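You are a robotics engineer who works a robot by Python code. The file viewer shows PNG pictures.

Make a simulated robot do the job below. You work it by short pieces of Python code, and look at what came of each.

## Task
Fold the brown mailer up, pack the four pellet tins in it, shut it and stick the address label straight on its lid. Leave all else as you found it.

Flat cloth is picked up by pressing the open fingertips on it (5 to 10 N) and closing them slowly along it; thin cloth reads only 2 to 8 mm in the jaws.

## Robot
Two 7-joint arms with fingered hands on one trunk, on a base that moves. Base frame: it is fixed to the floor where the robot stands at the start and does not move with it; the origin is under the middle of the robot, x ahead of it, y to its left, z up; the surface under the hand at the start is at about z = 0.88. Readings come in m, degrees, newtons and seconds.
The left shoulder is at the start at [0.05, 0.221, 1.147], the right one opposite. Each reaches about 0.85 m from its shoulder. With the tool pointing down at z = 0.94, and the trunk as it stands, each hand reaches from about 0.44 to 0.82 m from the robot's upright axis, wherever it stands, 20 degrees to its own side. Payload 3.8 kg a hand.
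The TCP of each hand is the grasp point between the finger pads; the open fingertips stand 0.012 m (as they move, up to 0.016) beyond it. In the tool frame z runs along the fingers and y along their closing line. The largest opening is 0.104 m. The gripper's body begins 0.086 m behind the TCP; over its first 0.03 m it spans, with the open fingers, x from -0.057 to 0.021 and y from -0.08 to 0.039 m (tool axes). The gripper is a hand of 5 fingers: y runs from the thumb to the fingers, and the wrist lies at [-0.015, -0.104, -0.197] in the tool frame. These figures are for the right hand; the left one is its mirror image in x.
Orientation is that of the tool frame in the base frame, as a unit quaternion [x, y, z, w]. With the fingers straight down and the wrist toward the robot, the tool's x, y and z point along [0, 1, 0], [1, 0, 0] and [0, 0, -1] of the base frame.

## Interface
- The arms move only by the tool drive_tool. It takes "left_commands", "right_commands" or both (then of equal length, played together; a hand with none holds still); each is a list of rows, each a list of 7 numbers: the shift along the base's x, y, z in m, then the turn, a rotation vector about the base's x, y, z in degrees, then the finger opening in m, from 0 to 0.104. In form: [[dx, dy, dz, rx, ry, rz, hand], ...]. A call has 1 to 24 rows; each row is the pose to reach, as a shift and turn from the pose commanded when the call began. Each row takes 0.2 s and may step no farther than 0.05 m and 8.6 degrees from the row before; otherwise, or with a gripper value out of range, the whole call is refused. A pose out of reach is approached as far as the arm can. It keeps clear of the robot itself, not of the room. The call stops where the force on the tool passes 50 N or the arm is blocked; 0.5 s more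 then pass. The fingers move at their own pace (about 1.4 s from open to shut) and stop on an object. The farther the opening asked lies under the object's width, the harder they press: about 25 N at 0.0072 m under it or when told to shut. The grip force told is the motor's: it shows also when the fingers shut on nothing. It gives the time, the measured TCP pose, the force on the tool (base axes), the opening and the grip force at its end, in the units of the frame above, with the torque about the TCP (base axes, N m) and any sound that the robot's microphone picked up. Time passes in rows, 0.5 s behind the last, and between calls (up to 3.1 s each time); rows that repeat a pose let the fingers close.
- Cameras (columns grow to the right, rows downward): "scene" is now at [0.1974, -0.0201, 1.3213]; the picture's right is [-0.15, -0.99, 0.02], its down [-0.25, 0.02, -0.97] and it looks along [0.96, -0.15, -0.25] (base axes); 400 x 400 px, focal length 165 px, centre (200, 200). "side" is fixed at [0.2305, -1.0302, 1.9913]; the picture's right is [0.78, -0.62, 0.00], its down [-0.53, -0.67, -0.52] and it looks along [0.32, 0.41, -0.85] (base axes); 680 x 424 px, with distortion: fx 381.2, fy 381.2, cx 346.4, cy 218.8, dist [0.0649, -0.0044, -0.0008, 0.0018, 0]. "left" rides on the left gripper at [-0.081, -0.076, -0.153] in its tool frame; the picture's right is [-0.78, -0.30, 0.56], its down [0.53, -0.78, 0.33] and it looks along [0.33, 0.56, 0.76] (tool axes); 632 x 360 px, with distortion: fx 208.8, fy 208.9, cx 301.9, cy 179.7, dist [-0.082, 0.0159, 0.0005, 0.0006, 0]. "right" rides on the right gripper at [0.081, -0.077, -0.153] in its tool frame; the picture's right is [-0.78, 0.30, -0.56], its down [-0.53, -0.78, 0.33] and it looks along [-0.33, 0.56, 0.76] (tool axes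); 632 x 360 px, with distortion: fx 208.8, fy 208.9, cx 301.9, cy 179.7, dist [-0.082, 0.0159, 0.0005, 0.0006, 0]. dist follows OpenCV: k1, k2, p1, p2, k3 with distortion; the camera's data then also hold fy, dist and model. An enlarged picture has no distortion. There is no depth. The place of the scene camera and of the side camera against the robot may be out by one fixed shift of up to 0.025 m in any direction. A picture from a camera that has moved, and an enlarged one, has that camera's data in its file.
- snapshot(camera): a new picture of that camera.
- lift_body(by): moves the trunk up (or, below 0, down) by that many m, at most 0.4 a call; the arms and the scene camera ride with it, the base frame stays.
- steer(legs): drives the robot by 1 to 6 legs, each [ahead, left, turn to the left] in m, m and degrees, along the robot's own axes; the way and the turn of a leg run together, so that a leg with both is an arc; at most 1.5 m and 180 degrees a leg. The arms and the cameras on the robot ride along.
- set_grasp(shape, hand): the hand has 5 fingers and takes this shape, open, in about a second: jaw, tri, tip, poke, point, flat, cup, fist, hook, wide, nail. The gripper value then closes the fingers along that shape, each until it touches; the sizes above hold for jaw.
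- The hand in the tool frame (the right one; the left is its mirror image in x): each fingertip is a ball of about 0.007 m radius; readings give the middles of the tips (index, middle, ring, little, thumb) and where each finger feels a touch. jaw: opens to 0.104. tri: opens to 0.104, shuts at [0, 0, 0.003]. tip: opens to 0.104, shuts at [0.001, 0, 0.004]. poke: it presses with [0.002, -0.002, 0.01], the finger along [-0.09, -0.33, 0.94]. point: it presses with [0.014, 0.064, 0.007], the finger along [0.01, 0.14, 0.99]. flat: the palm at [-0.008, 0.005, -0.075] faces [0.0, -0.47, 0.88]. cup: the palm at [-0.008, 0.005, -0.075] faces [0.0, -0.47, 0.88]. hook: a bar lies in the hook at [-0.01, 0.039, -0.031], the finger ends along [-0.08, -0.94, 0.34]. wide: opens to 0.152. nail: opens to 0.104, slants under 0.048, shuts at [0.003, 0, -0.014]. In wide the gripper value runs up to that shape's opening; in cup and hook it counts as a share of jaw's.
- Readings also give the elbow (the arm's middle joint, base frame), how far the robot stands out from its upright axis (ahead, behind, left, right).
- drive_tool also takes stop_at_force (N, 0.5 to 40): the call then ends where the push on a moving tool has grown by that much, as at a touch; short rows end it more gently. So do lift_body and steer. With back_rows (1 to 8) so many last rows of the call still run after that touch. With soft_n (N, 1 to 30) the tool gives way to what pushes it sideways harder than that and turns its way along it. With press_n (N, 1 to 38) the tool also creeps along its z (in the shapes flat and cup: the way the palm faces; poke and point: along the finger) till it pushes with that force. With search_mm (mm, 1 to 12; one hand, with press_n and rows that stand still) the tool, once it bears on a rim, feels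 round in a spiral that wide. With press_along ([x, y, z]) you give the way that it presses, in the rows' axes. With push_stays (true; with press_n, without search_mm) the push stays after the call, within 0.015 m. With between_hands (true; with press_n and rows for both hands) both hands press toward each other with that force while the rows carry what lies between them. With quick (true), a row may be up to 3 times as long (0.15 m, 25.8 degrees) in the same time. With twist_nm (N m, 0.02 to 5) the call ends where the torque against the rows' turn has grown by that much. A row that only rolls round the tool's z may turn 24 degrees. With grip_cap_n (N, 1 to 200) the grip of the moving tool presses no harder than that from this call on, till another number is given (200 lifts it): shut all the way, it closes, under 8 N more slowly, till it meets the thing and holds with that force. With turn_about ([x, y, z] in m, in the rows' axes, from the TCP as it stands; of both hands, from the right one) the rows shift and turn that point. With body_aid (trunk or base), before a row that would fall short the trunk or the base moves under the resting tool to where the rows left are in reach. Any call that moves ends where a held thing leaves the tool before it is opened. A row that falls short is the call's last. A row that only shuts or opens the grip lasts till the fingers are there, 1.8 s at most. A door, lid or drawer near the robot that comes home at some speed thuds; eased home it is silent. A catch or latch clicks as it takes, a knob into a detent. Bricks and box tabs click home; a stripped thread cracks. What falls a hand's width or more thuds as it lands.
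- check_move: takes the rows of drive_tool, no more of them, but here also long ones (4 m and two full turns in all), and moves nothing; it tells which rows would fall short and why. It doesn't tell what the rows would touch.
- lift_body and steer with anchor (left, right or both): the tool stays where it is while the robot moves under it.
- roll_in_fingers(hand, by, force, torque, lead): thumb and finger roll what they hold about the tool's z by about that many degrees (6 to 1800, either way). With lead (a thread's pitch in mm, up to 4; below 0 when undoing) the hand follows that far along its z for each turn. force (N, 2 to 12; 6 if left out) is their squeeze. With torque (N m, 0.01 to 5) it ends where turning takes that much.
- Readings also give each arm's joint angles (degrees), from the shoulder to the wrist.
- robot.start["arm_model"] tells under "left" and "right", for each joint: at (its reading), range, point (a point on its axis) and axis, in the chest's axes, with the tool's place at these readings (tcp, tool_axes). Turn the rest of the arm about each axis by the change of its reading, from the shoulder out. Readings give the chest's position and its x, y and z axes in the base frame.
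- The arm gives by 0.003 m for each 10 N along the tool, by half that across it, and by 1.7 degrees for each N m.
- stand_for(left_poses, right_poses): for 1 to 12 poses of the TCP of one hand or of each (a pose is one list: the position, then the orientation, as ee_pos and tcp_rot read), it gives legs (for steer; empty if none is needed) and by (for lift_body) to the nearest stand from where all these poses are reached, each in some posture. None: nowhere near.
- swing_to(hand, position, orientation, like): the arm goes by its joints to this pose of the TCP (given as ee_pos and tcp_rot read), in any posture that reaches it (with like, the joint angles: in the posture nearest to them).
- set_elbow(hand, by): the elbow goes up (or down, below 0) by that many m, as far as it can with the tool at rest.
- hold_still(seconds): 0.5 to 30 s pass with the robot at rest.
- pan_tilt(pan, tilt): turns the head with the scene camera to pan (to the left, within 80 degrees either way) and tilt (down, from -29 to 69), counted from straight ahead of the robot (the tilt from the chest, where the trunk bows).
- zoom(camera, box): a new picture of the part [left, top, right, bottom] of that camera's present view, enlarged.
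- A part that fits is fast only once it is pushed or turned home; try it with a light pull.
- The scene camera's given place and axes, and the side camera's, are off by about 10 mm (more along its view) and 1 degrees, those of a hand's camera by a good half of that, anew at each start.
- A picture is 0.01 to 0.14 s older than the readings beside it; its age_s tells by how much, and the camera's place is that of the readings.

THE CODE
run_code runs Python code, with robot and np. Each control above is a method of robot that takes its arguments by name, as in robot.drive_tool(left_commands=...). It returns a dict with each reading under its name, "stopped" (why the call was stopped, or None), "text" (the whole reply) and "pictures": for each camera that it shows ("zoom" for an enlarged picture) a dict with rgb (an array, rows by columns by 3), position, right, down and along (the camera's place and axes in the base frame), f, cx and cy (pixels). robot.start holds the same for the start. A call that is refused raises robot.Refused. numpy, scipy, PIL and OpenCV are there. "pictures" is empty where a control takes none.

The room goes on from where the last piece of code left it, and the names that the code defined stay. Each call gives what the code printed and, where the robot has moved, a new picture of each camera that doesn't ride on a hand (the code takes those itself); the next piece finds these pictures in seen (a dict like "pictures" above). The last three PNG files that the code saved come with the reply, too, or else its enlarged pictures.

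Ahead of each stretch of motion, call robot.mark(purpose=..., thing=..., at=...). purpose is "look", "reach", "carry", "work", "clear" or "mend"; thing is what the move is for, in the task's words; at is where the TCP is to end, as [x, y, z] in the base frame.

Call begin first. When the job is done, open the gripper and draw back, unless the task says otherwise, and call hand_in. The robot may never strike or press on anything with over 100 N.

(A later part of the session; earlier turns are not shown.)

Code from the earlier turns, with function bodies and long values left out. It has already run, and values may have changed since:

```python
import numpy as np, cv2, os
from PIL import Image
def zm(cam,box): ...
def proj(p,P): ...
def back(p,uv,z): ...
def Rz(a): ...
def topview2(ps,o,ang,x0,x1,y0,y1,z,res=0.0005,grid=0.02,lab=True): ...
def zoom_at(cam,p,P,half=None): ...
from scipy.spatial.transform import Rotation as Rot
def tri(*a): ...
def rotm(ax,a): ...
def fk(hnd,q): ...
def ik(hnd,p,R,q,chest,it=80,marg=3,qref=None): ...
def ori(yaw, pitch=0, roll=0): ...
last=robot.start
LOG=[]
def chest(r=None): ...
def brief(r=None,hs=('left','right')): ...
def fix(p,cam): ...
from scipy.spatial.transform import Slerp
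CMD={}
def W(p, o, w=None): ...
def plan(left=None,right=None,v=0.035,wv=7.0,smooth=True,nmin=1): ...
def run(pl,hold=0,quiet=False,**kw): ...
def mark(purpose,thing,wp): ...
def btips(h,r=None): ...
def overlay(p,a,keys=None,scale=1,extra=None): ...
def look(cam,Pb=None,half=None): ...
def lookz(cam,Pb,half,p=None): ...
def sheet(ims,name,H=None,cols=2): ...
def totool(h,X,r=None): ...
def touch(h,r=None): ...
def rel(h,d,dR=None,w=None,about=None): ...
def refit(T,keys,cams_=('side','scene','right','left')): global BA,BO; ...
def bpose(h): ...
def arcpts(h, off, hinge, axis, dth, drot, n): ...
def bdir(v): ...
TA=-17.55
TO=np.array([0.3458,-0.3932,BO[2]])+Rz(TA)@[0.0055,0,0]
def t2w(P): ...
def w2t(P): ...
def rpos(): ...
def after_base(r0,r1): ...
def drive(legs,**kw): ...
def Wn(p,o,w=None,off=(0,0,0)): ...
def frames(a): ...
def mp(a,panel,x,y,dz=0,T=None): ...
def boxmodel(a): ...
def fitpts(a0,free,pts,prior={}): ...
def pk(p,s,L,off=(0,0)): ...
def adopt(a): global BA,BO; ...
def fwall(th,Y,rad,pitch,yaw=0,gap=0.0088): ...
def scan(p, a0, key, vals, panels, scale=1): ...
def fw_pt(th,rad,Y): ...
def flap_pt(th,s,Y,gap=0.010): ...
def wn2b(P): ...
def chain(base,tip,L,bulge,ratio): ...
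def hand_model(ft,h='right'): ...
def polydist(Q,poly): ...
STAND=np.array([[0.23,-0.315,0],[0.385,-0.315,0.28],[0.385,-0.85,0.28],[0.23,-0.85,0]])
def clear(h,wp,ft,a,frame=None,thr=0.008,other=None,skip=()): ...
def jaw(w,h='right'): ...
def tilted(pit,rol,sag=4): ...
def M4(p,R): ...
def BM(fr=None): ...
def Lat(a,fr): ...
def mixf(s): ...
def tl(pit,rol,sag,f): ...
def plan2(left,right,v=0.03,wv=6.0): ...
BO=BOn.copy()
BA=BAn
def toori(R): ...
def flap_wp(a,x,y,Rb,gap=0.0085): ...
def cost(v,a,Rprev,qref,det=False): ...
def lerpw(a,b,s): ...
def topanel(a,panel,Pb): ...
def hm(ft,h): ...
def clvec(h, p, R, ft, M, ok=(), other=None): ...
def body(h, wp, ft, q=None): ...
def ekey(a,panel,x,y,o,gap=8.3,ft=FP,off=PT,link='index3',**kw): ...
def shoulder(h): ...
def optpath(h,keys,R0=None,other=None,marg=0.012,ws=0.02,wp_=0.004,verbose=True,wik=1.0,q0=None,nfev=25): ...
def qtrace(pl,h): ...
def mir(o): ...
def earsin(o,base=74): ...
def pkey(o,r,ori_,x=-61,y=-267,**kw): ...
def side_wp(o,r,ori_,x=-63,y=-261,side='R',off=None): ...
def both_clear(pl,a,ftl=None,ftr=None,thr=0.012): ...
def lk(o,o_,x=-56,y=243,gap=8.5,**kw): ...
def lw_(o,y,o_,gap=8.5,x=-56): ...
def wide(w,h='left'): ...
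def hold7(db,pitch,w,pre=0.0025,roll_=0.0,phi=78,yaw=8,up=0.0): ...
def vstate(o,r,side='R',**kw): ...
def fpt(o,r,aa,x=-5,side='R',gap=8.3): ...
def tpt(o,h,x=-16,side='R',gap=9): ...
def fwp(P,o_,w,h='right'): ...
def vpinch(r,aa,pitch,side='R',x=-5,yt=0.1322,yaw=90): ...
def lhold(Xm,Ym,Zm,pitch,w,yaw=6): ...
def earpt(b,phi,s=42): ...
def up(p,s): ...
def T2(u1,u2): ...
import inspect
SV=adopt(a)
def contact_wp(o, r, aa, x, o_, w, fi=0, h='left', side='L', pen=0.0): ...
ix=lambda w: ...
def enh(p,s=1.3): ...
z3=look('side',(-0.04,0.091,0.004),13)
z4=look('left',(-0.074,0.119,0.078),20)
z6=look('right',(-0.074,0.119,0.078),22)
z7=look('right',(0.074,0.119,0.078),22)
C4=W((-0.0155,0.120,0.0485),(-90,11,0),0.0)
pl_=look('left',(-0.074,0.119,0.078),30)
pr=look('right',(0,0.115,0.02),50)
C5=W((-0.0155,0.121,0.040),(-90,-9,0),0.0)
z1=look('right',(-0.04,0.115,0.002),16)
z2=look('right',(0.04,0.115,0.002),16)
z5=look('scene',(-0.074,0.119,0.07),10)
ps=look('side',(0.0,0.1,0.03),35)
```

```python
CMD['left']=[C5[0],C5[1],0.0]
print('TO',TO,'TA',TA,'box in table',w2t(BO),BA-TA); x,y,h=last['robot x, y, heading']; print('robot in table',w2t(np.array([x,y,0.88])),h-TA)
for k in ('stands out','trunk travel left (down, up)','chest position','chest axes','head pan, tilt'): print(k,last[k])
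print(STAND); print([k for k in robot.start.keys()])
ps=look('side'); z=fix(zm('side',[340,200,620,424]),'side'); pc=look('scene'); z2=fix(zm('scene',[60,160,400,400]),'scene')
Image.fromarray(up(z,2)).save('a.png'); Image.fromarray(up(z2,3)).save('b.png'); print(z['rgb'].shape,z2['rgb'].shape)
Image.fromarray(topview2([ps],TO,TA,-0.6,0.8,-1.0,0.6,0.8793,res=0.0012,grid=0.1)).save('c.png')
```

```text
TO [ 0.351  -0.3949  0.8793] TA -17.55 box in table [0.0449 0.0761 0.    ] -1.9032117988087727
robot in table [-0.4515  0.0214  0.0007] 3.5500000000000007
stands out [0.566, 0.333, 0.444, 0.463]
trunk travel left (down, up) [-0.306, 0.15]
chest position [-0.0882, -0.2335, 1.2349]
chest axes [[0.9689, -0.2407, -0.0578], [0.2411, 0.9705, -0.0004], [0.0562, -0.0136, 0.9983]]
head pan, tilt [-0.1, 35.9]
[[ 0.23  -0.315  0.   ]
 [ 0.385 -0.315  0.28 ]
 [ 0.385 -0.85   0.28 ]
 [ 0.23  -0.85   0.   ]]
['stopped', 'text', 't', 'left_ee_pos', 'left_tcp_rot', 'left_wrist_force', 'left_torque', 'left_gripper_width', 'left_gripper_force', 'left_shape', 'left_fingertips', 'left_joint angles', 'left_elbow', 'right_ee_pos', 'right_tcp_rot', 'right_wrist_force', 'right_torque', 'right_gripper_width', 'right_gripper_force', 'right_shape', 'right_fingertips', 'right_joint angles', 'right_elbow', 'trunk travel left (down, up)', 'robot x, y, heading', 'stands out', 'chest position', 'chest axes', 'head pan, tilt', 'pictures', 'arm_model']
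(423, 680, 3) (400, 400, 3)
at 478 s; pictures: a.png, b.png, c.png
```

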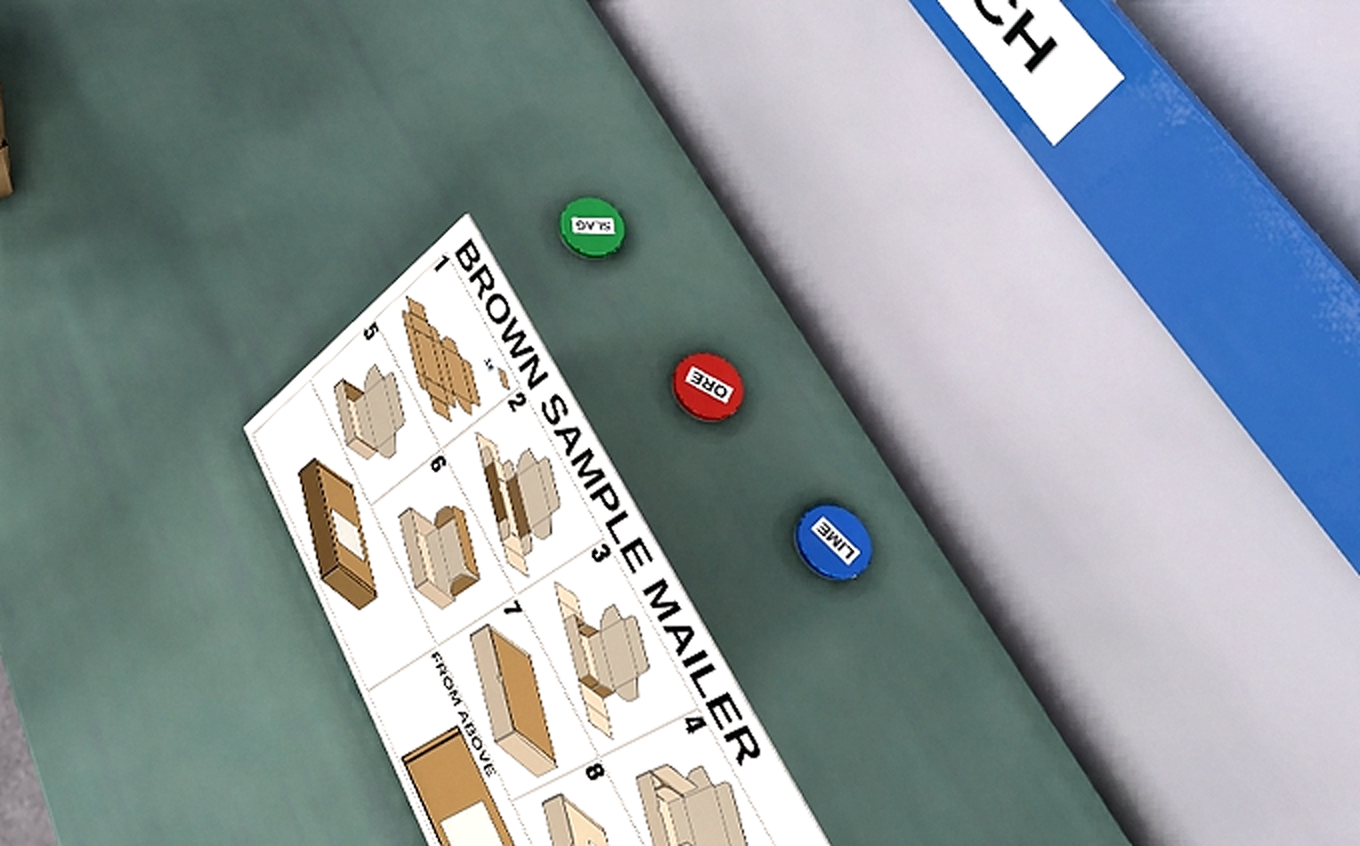

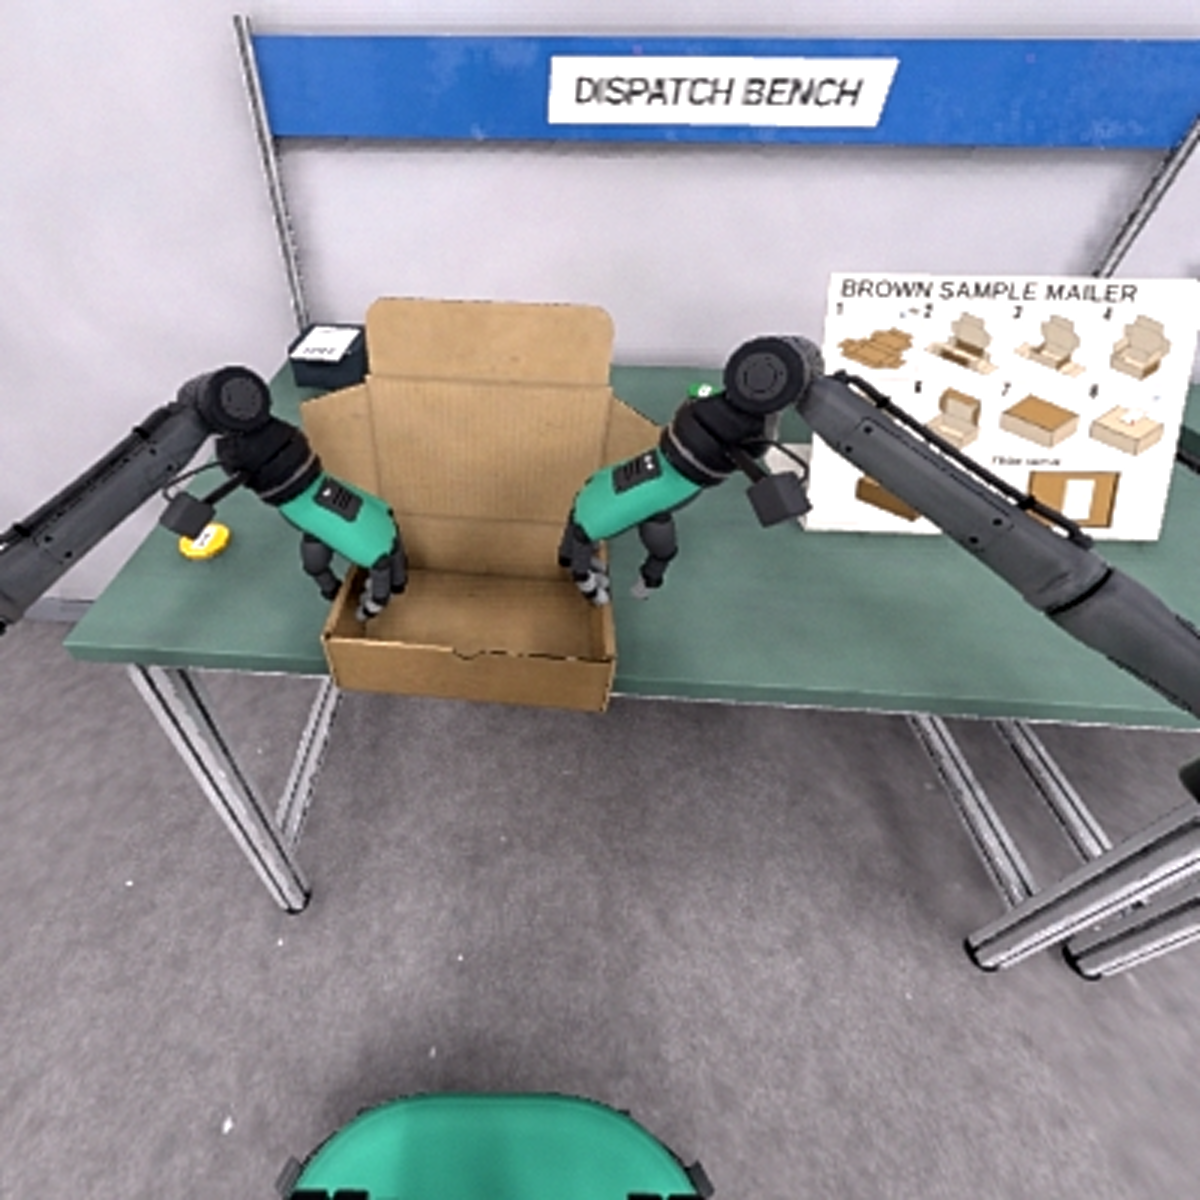

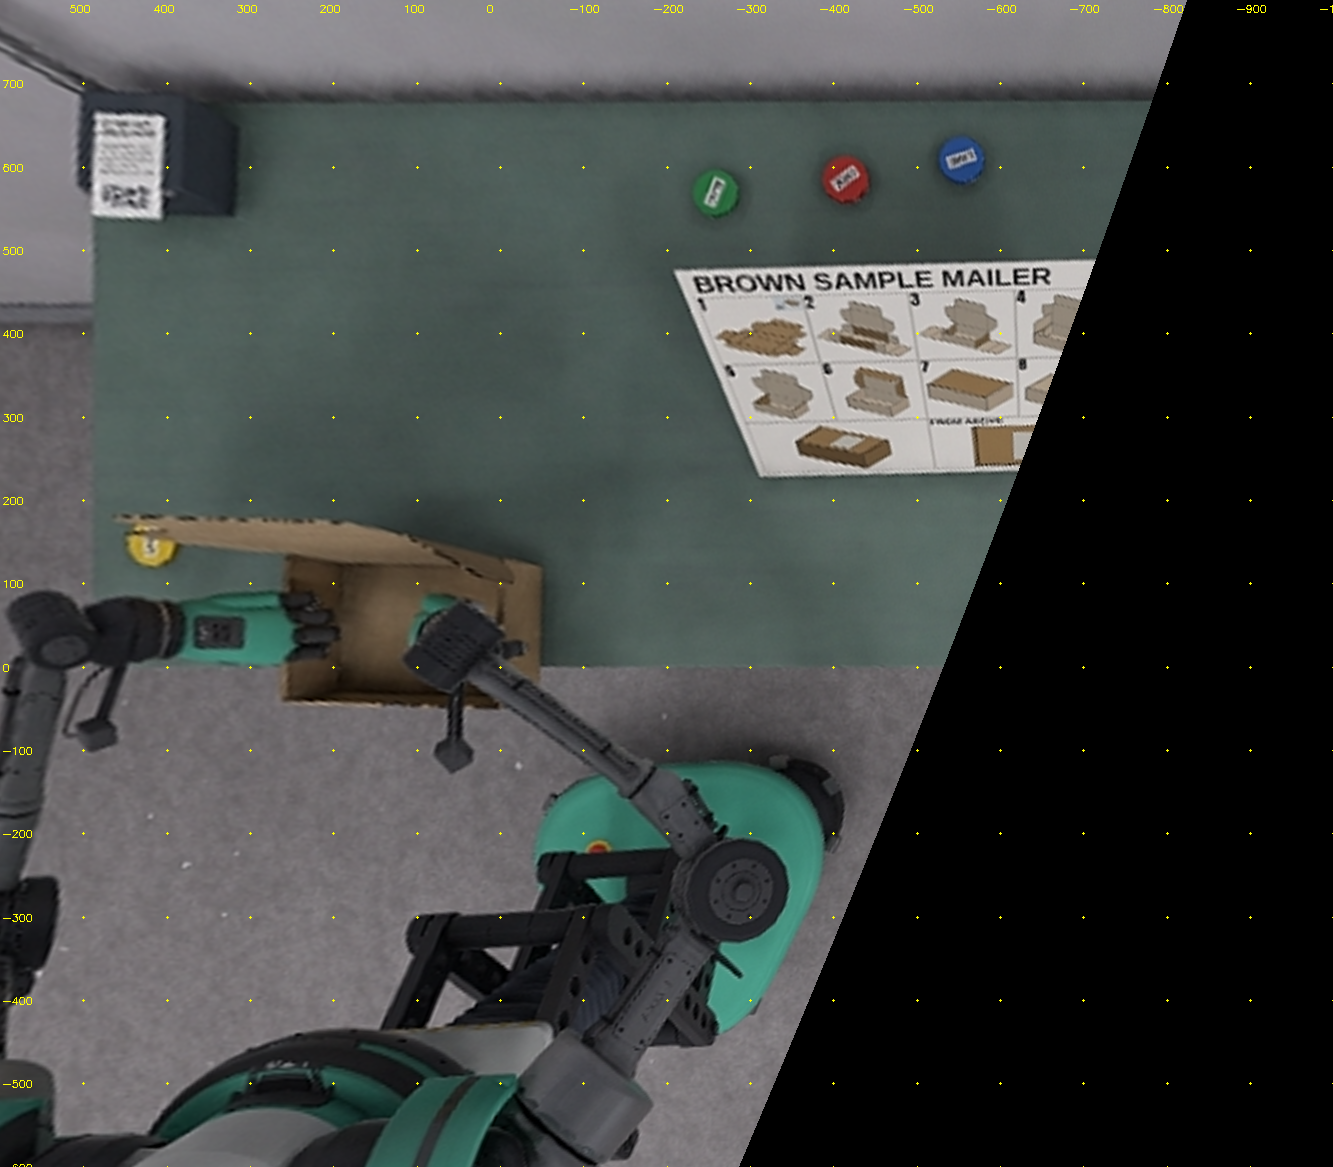

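```python
seenc=set()
for r_ in [robot.start]+LOG:
    x,y,h=r_['robot x, y, heading'];c=np.array(r_['chest position']);ax=np.array(r_['chest axes'])
    cr=Rz(-h)@(c-[x,y,0]);k=(round(cr[2],2),round(cr[0],2))
    if k not in seenc: seenc.add(k);print(r_['t'],np.round(cr,3),'bow',round(np.degrees(np.arcsin(-ax[0][2])),1),r_['trunk travel left (down, up)'],r_['stands out'],np.round(w2t(np.array([x,y,.88])),3),round(h-TA,1))
TINS={'SAND':(0.15,0.415),'SLAG':(0.57,-0.255),'ORE':(0.587,-0.41),'LIME':(0.61,-0.55)}
def TW(p,o,w=None):
    R=o if isinstance(o,np.ndarray) and o.shape==(3,3) else ori(*o)
    return [t2w(np.array(p,float)),Rz(TA)@R,w]
def p7(wp): return [float(v) for v in wp[0]]+[float(v) for v in Rot.from_matrix(wp[1]).as_quat()]
for n in ('SLAG','ORE','LIME'):
    for h,o in (('right',(0,0,0)),('left',(-45,0,0))):
        r=robot.stand_for(**{h+'_poses':[p7(TW((*TINS[n],0.012),o))]}); print(n,h,r['text'][:300])
pc=look('scene');z=zoom_at('scene',pc,t2w(np.array([0.33,-0.33,0.08])),30);Image.fromarray(enh(z,2.2)).save('a.png')
for cam in('left','right'):
    p=look(cam);print(cam,proj(p,t2w(np.array([0.33,-0.33,0.08]))))
pl_=look('left');pr=look('right');sheet([up(pl_,1.4),up(pr,1.4)],'b.png')
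```

```text
0.0 [0.013 0.001 1.152] bow 8.1 [-0.225, 0.231] [0.572, 0.316, 0.475, 0.559] [-0.455  0.269  0.001] 17.8
1.6 [-0.01   0.002  1.234] bow 3.5 [-0.305, 0.151] [0.573, 0.316, 0.438, 0.559] [-0.455  0.269  0.001] 17.8
98.9 [-0.015 -0.001  1.234] bow 3.4 [-0.304, 0.152] [0.606, 0.371, 0.43, 0.426] [-0.235  0.135  0.001] -6.4
186.8 [-0.017  0.001  1.235] bow 3.3 [-0.306, 0.15] [0.685, 0.354, 0.461, 0.371] [-0.492  0.019  0.001] 3.4
195.9 [-0.012  0.     1.236] bow 3.5 [-0.306, 0.15] [0.724, 0.354, 0.465, 0.501] [-0.492  0.019  0.001] 3.4
SLAG right legs: [[0.3, -0.225, 0.0], [0.0, 0.0, 15.0]]
by: -0.1
SLAG left legs: [[0.3, -0.3, 0.0], [0.0, 0.0, -30.0]]
by: -0.1
ORE right legs: [[0.3, -0.225, 0.0], [0.0, 0.0, 15.0]]
by: -0.1
ORE left legs: [[0.3, -0.225, 0.0], [0.0, 0.0, -60.0]]
by: -0.1
LIME right legs: [[0.3, -0.3, 0.0], [0.0, 0.0, 30.0]]
by: -0.1
LIME left legs: [[0.3, -0.6, 0.0], [0.0, 0.0, -30.0]]
by: -0.1
left [118.3061  95.4675]
right [455.523  674.4337]
at 478 s; pictures: scene, side, a.png, b.png
```

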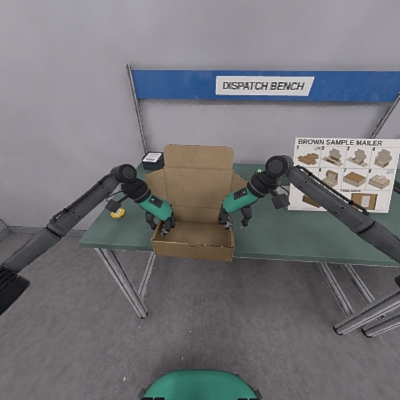

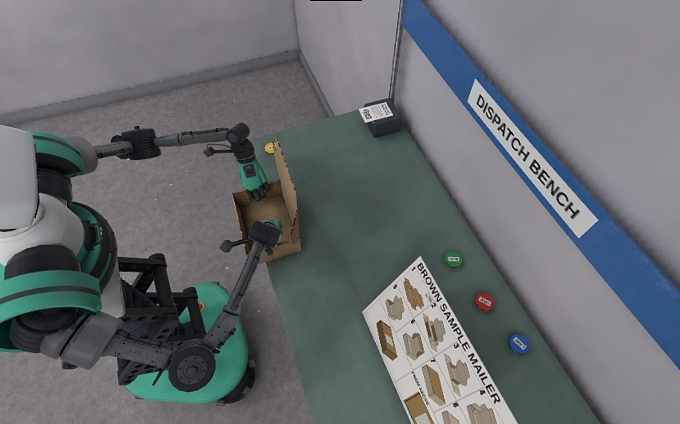

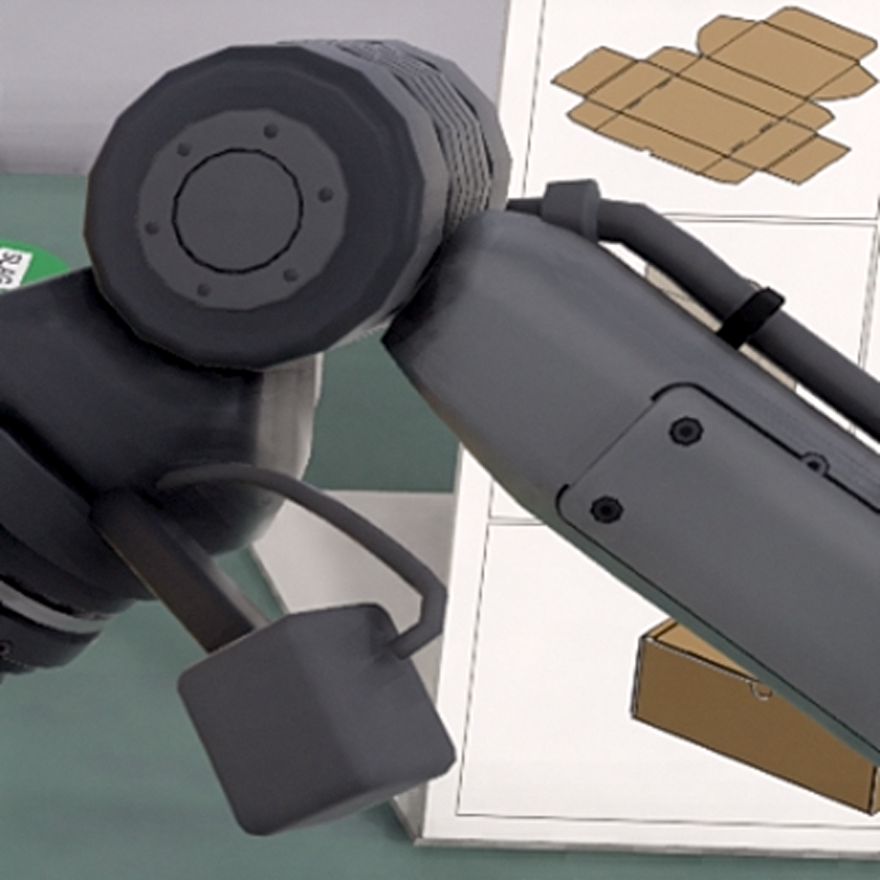

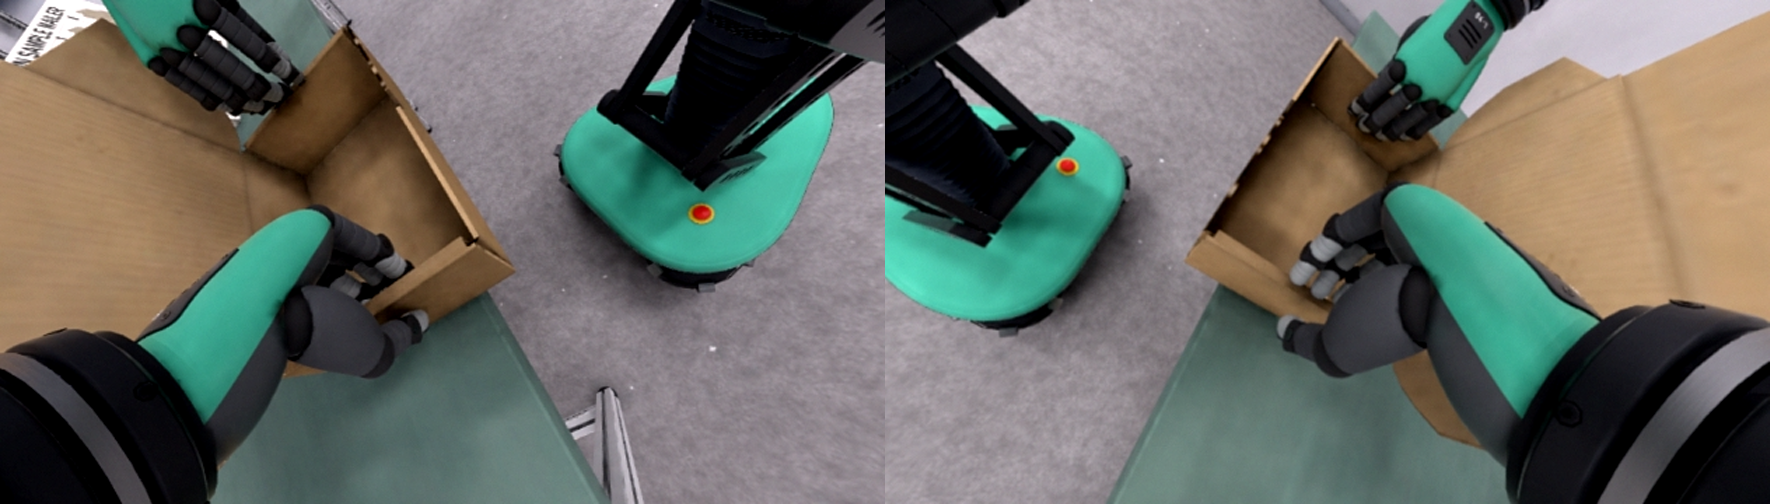

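```python
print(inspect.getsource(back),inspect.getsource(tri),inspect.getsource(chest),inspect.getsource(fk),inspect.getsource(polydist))
S3=3.0
for n,uv,z_ in [('leftleg',(297,903),0.0),('rightleg',(985,958),0.0),('rightleg2',(1085,968),0.0),('stand FL',(806,531),0.8793),('stand FR',(1158,541),0.8793)]:
    print(n,np.round(w2t(back(z2,(uv[0]/S3,uv[1]/S3),z_)),3))
print('foot back',np.round(w2t(back(z,(400/2.2,492/2.2),0.884)),3))
ps=look('side');zs=fix(zm('side',[60,220,300,424]),'side');Image.fromarray(enh(zs,2)).save('a.png')
pl_=look('left');zl=fix(zm('left',[380,0,632,220]),'left');pr=look('right');zr=fix(zm('right',[0,0,220,250]),'right')
Image.fromarray(enh(zl,2)).save('b.png');Image.fromarray(enh(zr,2)).save('c.png');print(zs['rgb'].shape,zl['rgb'].shape,zr['rgb'].shape)
```

```text
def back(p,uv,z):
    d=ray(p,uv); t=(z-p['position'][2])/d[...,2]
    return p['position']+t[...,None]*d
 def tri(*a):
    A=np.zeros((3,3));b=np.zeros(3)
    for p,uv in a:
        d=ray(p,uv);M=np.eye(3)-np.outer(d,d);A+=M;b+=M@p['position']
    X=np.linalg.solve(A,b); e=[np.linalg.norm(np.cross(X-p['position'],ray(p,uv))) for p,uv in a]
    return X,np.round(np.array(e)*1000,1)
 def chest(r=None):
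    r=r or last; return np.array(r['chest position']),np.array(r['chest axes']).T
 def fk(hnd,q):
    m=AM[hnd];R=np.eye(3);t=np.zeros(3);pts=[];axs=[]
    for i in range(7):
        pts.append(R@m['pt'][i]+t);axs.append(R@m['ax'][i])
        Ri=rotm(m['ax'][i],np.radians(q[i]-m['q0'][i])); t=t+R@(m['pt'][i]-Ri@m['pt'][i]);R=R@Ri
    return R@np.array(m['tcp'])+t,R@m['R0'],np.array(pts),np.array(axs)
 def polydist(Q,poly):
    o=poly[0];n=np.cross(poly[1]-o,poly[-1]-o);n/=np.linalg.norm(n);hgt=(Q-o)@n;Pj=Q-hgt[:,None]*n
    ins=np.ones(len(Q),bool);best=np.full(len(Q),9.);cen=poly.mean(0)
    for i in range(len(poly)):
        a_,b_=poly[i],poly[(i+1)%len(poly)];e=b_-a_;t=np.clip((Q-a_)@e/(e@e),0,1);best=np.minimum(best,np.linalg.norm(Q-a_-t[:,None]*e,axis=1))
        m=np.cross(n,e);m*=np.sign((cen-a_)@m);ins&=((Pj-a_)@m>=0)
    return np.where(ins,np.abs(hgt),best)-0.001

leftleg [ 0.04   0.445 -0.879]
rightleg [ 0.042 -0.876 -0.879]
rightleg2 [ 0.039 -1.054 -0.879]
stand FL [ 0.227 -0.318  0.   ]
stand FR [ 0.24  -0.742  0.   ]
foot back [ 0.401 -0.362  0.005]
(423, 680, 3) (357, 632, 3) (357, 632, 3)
at 478 s; pictures: a.png, b.png, c.png
```

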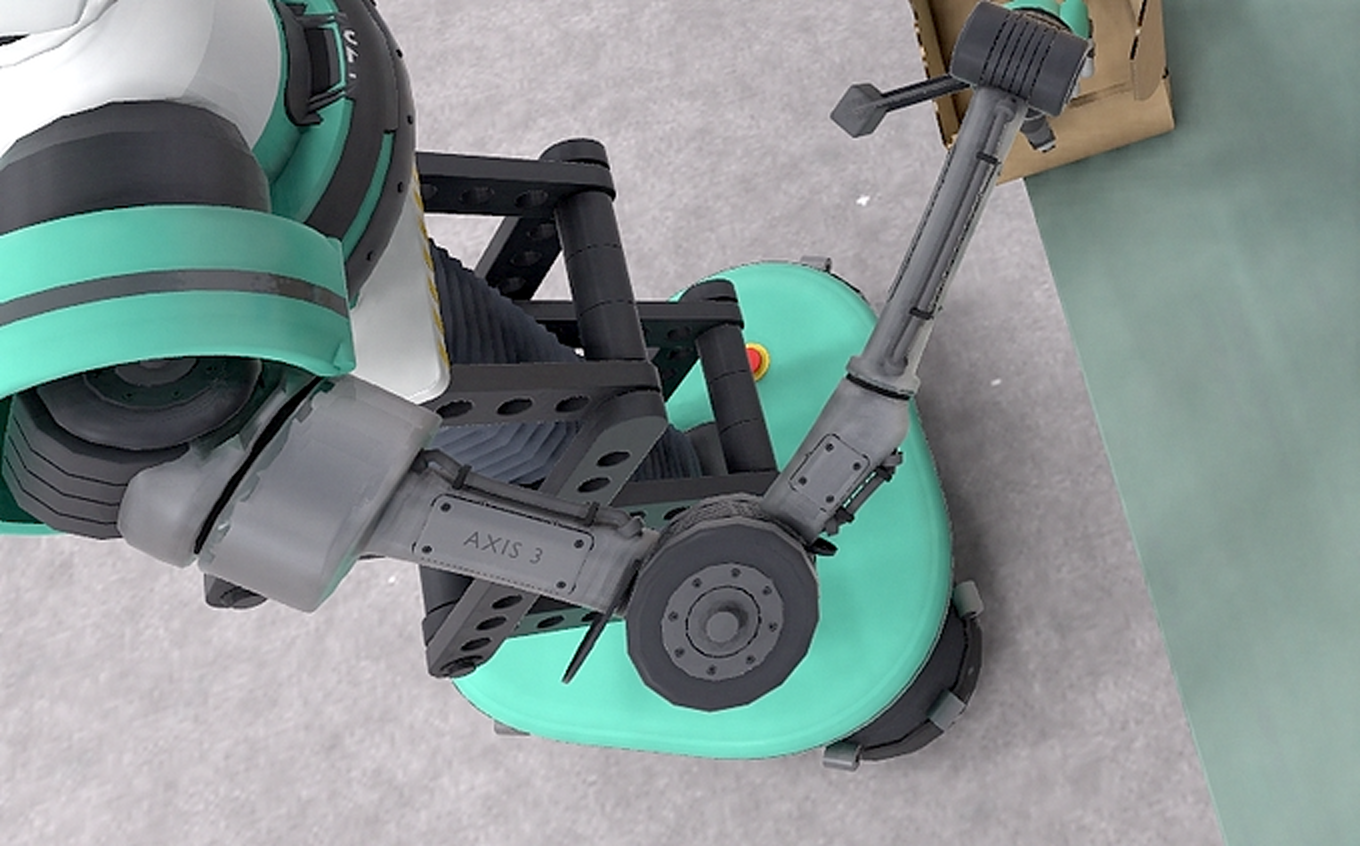

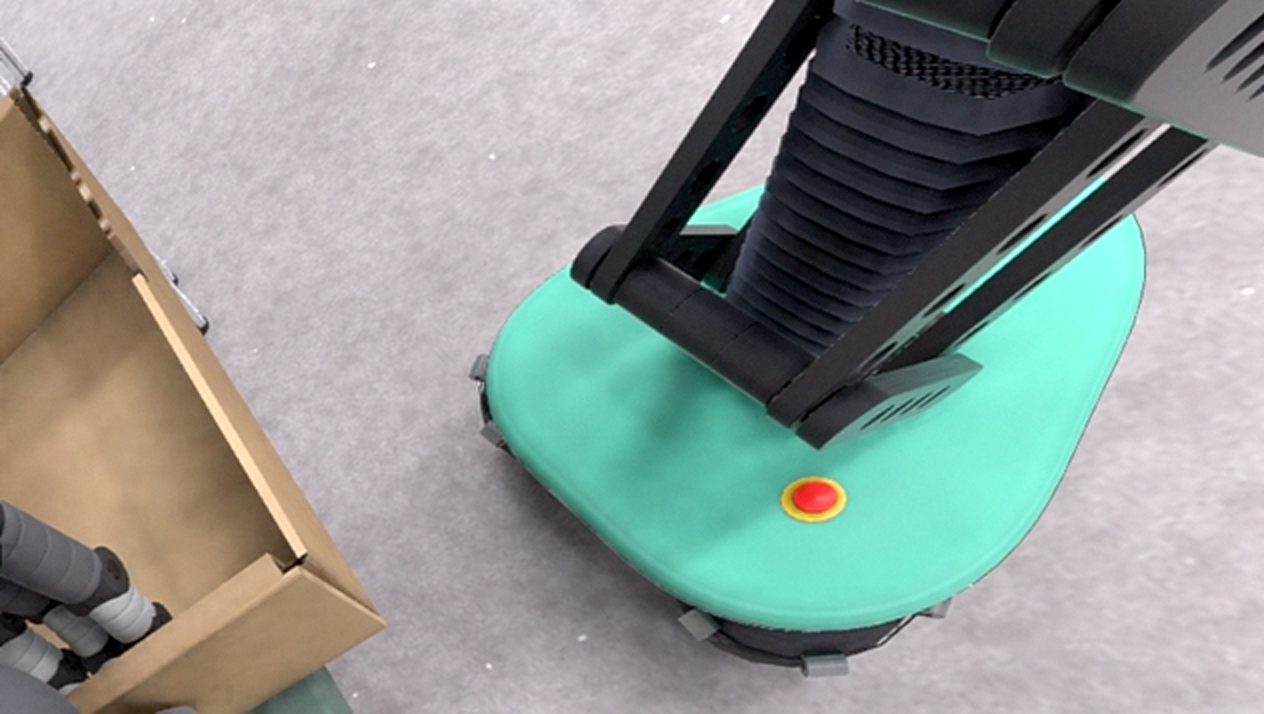

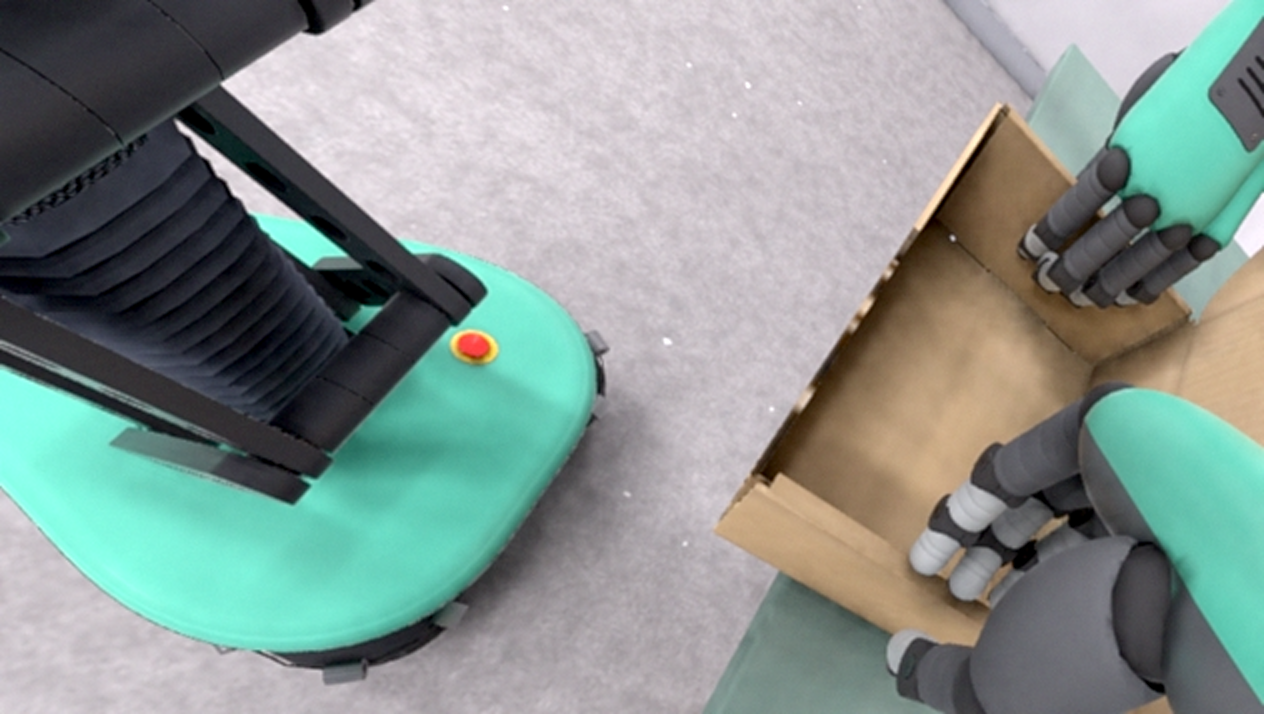

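```python
x,y,h=last['robot x, y, heading']
def w2r(P): return (np.array(P)-[x,y,0])@Rz(h)
for n,a_,b_ in [('low knee L',(zl,(820/2,447/2)),(zr,(486/2,292/2))),('low knee R',(zl,(572/2,270/2)),(zr,(295/2,503/2))),('button',(zl,(815/2,496/2)),(zr,(474/2,345/2)))]:
    X,e=tri(a_,b_);print(n,np.round(w2r(X),3),e)
for z_ in (0.75,0.8,0.85,0.9,0.95,1.0):
    print(z_,np.round(w2r(back(zs,(580/2,142/2),z_)),3),np.round(w2r(back(zs,(640/2,420/2),z_)),3),'plate',np.round(w2r(back(zs,(445/2,392/2),z_)),3),'rear',np.round(w2r(back(zs,(232/2,595/2),z_)),3))
print('wheel',np.round(w2r(back(zs,(np.array([[965,600],[950,712],[842,757]])/2),0.08)),3))
STAND=np.array([[0.227,-0.315,0],[0.385,-0.315,0.28],[0.39,-0.745,0.28],[0.24,-0.745,0]])
# check top corner
pc=look('scene');ps=look('side')
zz=fix(zm('side',[340,200,620,424]),'side');X,e=tri((zz,(467/2,214/2)),(z2,(833/3,273/3)));print('stand top L',np.round(w2t(X),3),e)
P,R_,pts,axs=fk('right',[0,0,0,2,0,0,0]);print(np.round(pts,3),P)
```

```text
low knee L [0.129 0.128 0.468] [2.3 2.3]
low knee R [ 0.132 -0.125  0.477] [4.1 4.1]
button [0.077 0.138 0.268] [3.3 3.3]
0.75 [0.103 0.165 0.75 ] [ 0.101 -0.102  0.75 ] plate [-0.036 -0.014  0.75 ] rear [-0.204 -0.107  0.75 ]
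0.8 [0.118 0.131 0.8  ] [ 0.116 -0.126  0.8  ] plate [-0.016 -0.041  0.8  ] rear [-0.177 -0.13   0.8  ]
0.85 [0.133 0.097 0.85 ] [ 0.131 -0.149  0.85 ] plate [ 0.004 -0.068  0.85 ] rear [-0.15  -0.153  0.85 ]
0.9 [0.148 0.063 0.9  ] [ 0.146 -0.172  0.9  ] plate [ 0.025 -0.094  0.9  ] rear [-0.123 -0.176  0.9  ]
0.95 [0.162 0.03  0.95 ] [ 0.16  -0.195  0.95 ] plate [ 0.045 -0.121  0.95 ] rear [-0.096 -0.199  0.95 ]
1.0 [ 0.177 -0.004  1.   ] [ 0.175 -0.218  1.   ] plate [ 0.065 -0.148  1.   ] rear [-0.069 -0.222  1.   ]
wheel [[ 0.198 -0.157  0.08 ]
 [ 0.147 -0.263  0.08 ]
 [ 0.027 -0.258  0.08 ]]
stand top L [ 0.377 -0.31   0.267] [1. 1.]
[[ 0.04  -0.152  0.   ]
 [ 0.04  -0.221  0.   ]
 [ 0.04  -0.221 -0.087]
 [ 0.069 -0.221 -0.292]
 [ 0.044 -0.221 -0.398]
 [ 0.051 -0.221 -0.621]
 [ 0.053 -0.221 -0.675]] [ 0.0238 -0.2062 -0.842 ]
at 478 s; pictures: 1385_zoom.png
```

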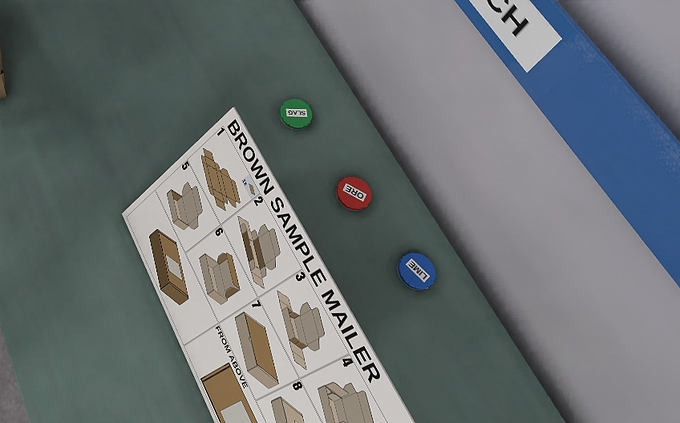

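```python
STAND=np.array([[0.227,-0.312,0],[0.38,-0.312,0.272],[0.39,-0.745,0.272],[0.24,-0.745,0]])
def chest_at(d0,l0,hd,lift):
    x_=np.interp(lift,[0,0.08,0.16,0.23],[0.013,-0.014,-0.03,-0.03]);bow=np.interp(lift,[0,0.08,0.16,0.23],[8.1,3.4,0,0])
    B=t2w(np.array([d0,l0,0]));B[2]=0;Rb=Rz(TA+hd)
    return B+Rb@np.array([x_,0,1.153+lift]),Rb@rotm((0,1,0),np.radians(bow))
def armspheres(pts):
    S_=[];
    for a_,b_,r0,r1,n in((pts[1],pts[2],0.07,0.06,3),(pts[2],pts[3],0.055,0.04,7),(pts[3],pts[4],0.058,0.035,4),(pts[4],pts[5],0.035,0.033,9)):
        for s in np.linspace(0,1,n): S_.append((*(a_*(1-s)+b_*s),r0*(1-s)+r1*s))
    S_=np.array(S_);return S_[:,:3],S_[:,3]
def armclear(pts,polys):
    C_,rad=armspheres(pts);Tq=w2t(C_);return min((polydist(Tq,P_)-rad).min() for P_ in polys)
def swivel(h,wp,ch,seeds):
    out=[]
    for q in seeds:
        q,e,pts=ik(h,wp[0],wp[1],q,ch,marg=4,it=60)
        if e<1e-3: out.append((armclear(pts,[STAND]),q,pts))
    return sorted(out,key=lambda t:-t[0])
seeds=[[j1,j2,j3,50,j5,j6,j7] for j1,j2,j3 in((0,90,-90),(30,80,-110),(-30,100,-70),(20,70,-60)) for j5,j6,j7 in((90,-50,0),(-90,50,120))]
import itertools,time;t0=time.time()
for hd,d0 in((65,-0.215),(80,-0.195),(90,-0.185)):
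  for lift in (0.08,0.15,0.21):
    ch=chest_at(d0,-0.42,hd,lift);row=[]
    for n in('LIME','ORE'):
        best=(-1,)
        for yaw,roll in((0,0),(-30,0),(30,0)):
            s=swivel('right',TW((*TINS[n],0.012),(yaw,0,roll)),ch,seeds[:4:1])
            if s and s[0][0]>best[0]: best=(round(s[0][0],3),yaw,roll,np.round(s[0][1]).astype(int).tolist())
        row.append(best)
    print(hd,d0,lift,row)
print(time.time()-t0)
```

```text
65 -0.215 0.08 [(np.float64(0.018), -30, 0, [-26, 115, -43, 72, 96, -25, 95]), (np.float64(0.011), 30, 0, [-16, 111, -39, 75, -23, 9, 158])]
65 -0.215 0.15 [(np.float64(0.021), 0, 0, [-52, 107, -29, 62, 7, 2, 161]), (np.float64(0.004), -30, 0, [96, 74, -143, 64, 68, -50, 106])]
65 -0.215 0.21 [(np.float64(0.018), -30, 0, [72, 76, -141, 48, 84, -28, 97]), (np.float64(0.012), -30, 0, [80, 64, -143, 51, 79, -40, 108])]
80 -0.195 0.08 [(np.float64(0.034), -30, 0, [-17, 118, -81, 81, 118, -5, 89]), (np.float64(0.022), -30, 0, [5, 116, -68, 88, 78, -37, 116])]
80 -0.195 0.15 [(np.float64(0.041), -30, 0, [-20, 106, -73, 72, 83, -11, 119]), (np.float64(0.028), 0, 0, [-30, 112, -56, 82, 14, -11, 167])]
80 -0.195 0.21 [(np.float64(0.041), -30, 0, [-12, 94, -75, 62, 76, -16, 119]), (np.float64(0.033), 30, 0, [68, 97, -138, 66, 74, 7, 57])]
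90 -0.185 0.08 [(np.float64(0.036), -30, 0, [14, 117, -114, 81, 110, -3, 92]), (np.float64(0.025), -30, 0, [-21, 123, -77, 92, 92, -10, 126])]
90 -0.185 0.15 [(np.float64(0.044), -30, 0, [7, 104, -112, 74, 42, -3, 166]), (np.float64(0.035), -30, 0, [-11, 110, -77, 84, 73, -22, 136])]
90 -0.185 0.21 [(np.float64(0.046), -30, 0, [33, 93, -139, 63, 43, -4, 168]), (np.float64(0.043), 30, 0, [26, 96, -124, 68, 103, 26, 52])]
4.030418395996094
at 478 s; pictures: none, as the robot has not moved
```

```python
pc=look('scene');ps=look('side')
zc=fix(zoom_at('scene',pc,t2w(np.array([0.15,0.415,0.006])),12),'scene')
ims=[enh(zc,1.6)];ZT={}
for n in TINS:
    ZT[n]=fix(zoom_at('side',ps,t2w(np.array([*TINS[n],0.006])),24),'side');ims.append(enh(ZT[n],1.0))
def circ(p,c,r,z,im,s,col=(0,255,255)):
    t=np.linspace(0,2*np.pi,60);P=t2w(np.c_[c[0]+r*np.cos(t),c[1]+r*np.sin(t),np.full(60,z)]);uv=proj(p,P)*s-0.5
    cv2.polylines(im,[np.round(uv*16).astype(np.int32)],True,col,1,cv2.LINE_AA,4)
for z_ in(0,0.012):
    circ(zc,TINS['SAND'],0.027,z_,ims[0],1.6)
    for i,n in enumerate(TINS): circ(ZT[n],TINS[n],0.027,z_,ims[i+1],1.0)
sheet(ims[1:],'a.png');Image.fromarray(ims[0]).save('b.png')
```

```text
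at 478 s; pictures: a.png, b.png
```

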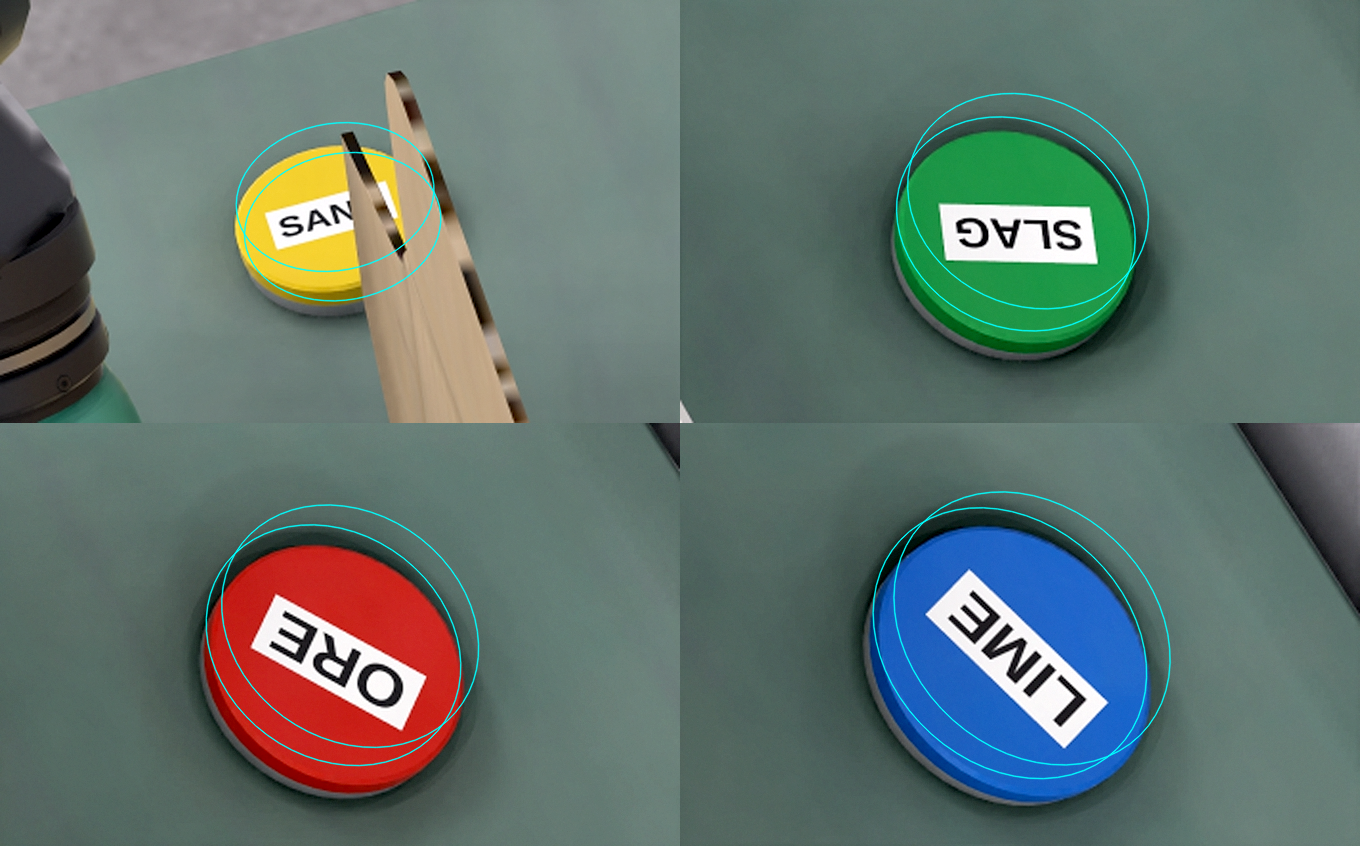

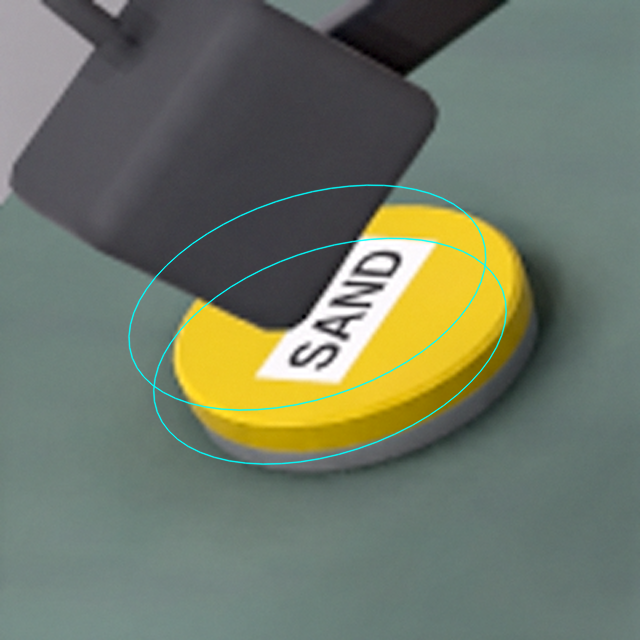

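```python
def tin_c(p,z=0.0105):
    im=p['rgb'].astype(int);m=(im.min(2)>np.percentile(im.min(2),99)*0.8).astype(np.uint8)
    m=cv2.morphologyEx(m,cv2.MORPH_CLOSE,np.ones((15,15)));cs,_=cv2.findContours(m,cv2.RETR_EXTERNAL,cv2.CHAIN_APPROX_NONE)
    h,w=m.shape;c=min([c for c in cs if cv2.contourArea(c)>500],key=lambda c:np.linalg.norm(c.reshape(-1,2).mean(0)-[w/2,h/2]))
    P=w2t(back(p,c.reshape(-1,2)+0.5,TO[2]+z))[:,:2];r=cv2.minAreaRect((P*1000).astype(np.float32));return np.array(r[0])/1000,np.round(r[1],1)
for n in('SLAG','ORE','LIME'):
    c,s=tin_c(ZT[n]);print(n,np.round(c,4),s);TINS[n]=tuple(c)
c1=w2t(back(ZT['SAND'],(332,216),TO[2]+0.0105));c2=w2t(back(zc,(349/1.6,311/1.6),TO[2]+0.0105));print(c1,c2);TINS['SAND']=tuple((c1[:2]+c2[:2])/2)
# future box frame
BT=np.array([0.122,0.068,0]);BO2=t2w(BT);BA2=TA
def moved(wp): return [BO2+Rz(BA2-BA)@(wp[0]-BO),Rz(BA2-BA)@wp[1],wp[2]]
L0=W((-0.0158,0.121,0.0475),(-90,-9,0),0.0);L1=moved(L0)
Ra=rel('right',(0,0.003,0.045)); Rb=TW((0.02,-0.14,0.21),(35,0,0),0.04)
pl=plan(left=[L0,L1],right=[Ra,Rb],v=0.012,wv=6);qtrace(pl,'left');qs=qtrace(pl,'right')
print(np.round(qs).astype(int))
```

```text
SLAG [ 0.5644 -0.2612] [13.8 33.9]
ORE [ 0.581 -0.416] [13.9 34. ]
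LIME [ 0.6043 -0.5541] [13.9 34. ]
[0.1474 0.4097 0.0105] [0.1481 0.4079 0.0105]
left 14 rows worst 0.0002 qmin [ 51  21 -45  58  74 -91 -70] qmax [ 62  33 -42  84  77 -89 -61] end [ 62  21 -45  58  74 -89 -70] maxstep 5.0
right 14 rows worst 0.0002 qmin [ 52  37 -49  95  71 -88 -40] qmax [ 59  59 -33 120  81 -81  16] end [ 52  59 -33 120  71 -81  16] maxstep 6.0
[[ 56  37 -49  95  80 -86 -40]
 [ 57  37 -48  95  80 -87 -39]
 [ 59  37 -48  95  81 -88 -38]
 [ 59  37 -48  96  81 -88 -36]
 [ 59  38 -46  98  80 -87 -31]
 [ 59  40 -45 101  79 -86 -25]
 [ 58  41 -44 104  78 -85 -20]
 [ 58  43 -43 106  77 -84 -14]
 [ 57  46 -41 109  75 -84  -9]
 [ 56  48 -40 111  74 -83  -4]
 [ 55  50 -38 114  73 -83   1]
 [ 54  53 -37 116  72 -82   6]
 [ 53  56 -35 118  71 -82  11]
 [ 52  59 -33 120  71 -81  16]]
at 478 s; pictures: none, as the robot has not moved
```

```python
Ra=rel('right',(-0.006,0.003,0.042))
p1=plan(left=[L0],right=[Ra],v=0.016,nmin=3)
sv={h:list(CMD[h]) for h in CMD}
for h in p1: CMD[h]=list(p1[h][-1])
Rm=W((-0.04,-0.15,0.16),(72,-6,0),0.03)
p2=plan(left=[L1],right=[Rm,Rb],v=0.014,wv=6)
# ease the slide in and out
n=len(p2['left']);a_,b_=p1['left'][-1],L1;sl=Slerp([0,1],Rot.from_matrix([a_[1],b_[1]]))
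p2['left']=[[a_[0]+(b_[0]-a_[0])*s,sl(s).as_matrix(),0.0] for s in (0.5-0.5*np.cos(np.pi*(i+1)/n) for i in range(n))]
CMD.update(sv)
pl={h:p1[h]+p2[h] for h in p1}
for wp in pl['right'][:7]: print(clear('right',wp,jaw(wp[2]),SV,thr=0.012),end=' ')
mark('carry','slide the folded mailer fully onto the bench',L1)
r=run(pl)
BO,BA=BO2.copy(),BA2;SV.update(oL=90,iL=180,rL=88,ebL=90,efL=90,b=87,f=87)
ps=look('side',(0.0,0.0,0.06),70); pc=look('scene',(0.0,0.0,0.1),75)
z1=look('left',(0,-0.115,0.005),50);z2=look('right',(0,0.115,0.005),50)
sheet([overlay(ps,SV,scale=1.5),overlay(pc,SV,scale=1.6),enh(z1),enh(z2)],'a.png',H=520)
```

```text
{'index3-efR': 7, 'ring3-oR': 5, 'middle3-oR': 1, 'index3-oR': 1, 'ring3-iR': 2, 'middle2-iR': 11, 'middle3-iR': -1, 'index3-iR': -1} {} {} {} {} {} {} t 481.5 stopped: None
left box [ 56.4 113.6  47.2] F(box) [-1.7  0.1  4.4] w 0.009 gf 24.9 wide q [61.7, 21.1, -44.0, 59.4, 74.3, -89.8, -69.3]
right box [ -21.1 -217.9  209.3] F(box) [1.2 0.7 0.8] w 0.039 gf 0.0 jaw q [51.9, 60.0, -32.9, 121.6, 71.6, -81.0, 16.6]
  > left_touch: [[-0.0066, 0.0074, 0.004], [0.0108, 0.008, 0.0041], [0.0265, 0.0074, -0.0009], [0.043, 0.0052, -0.0125], [-0.0011, -0.0019, 0.0013]]
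  > left joints allow a turn about the tool's z of: [30.0, -200.0]
  > right joints allow a turn about the tool's z of: [170.0, -180.0]
at 482 s; pictures: scene, side, a.png
```

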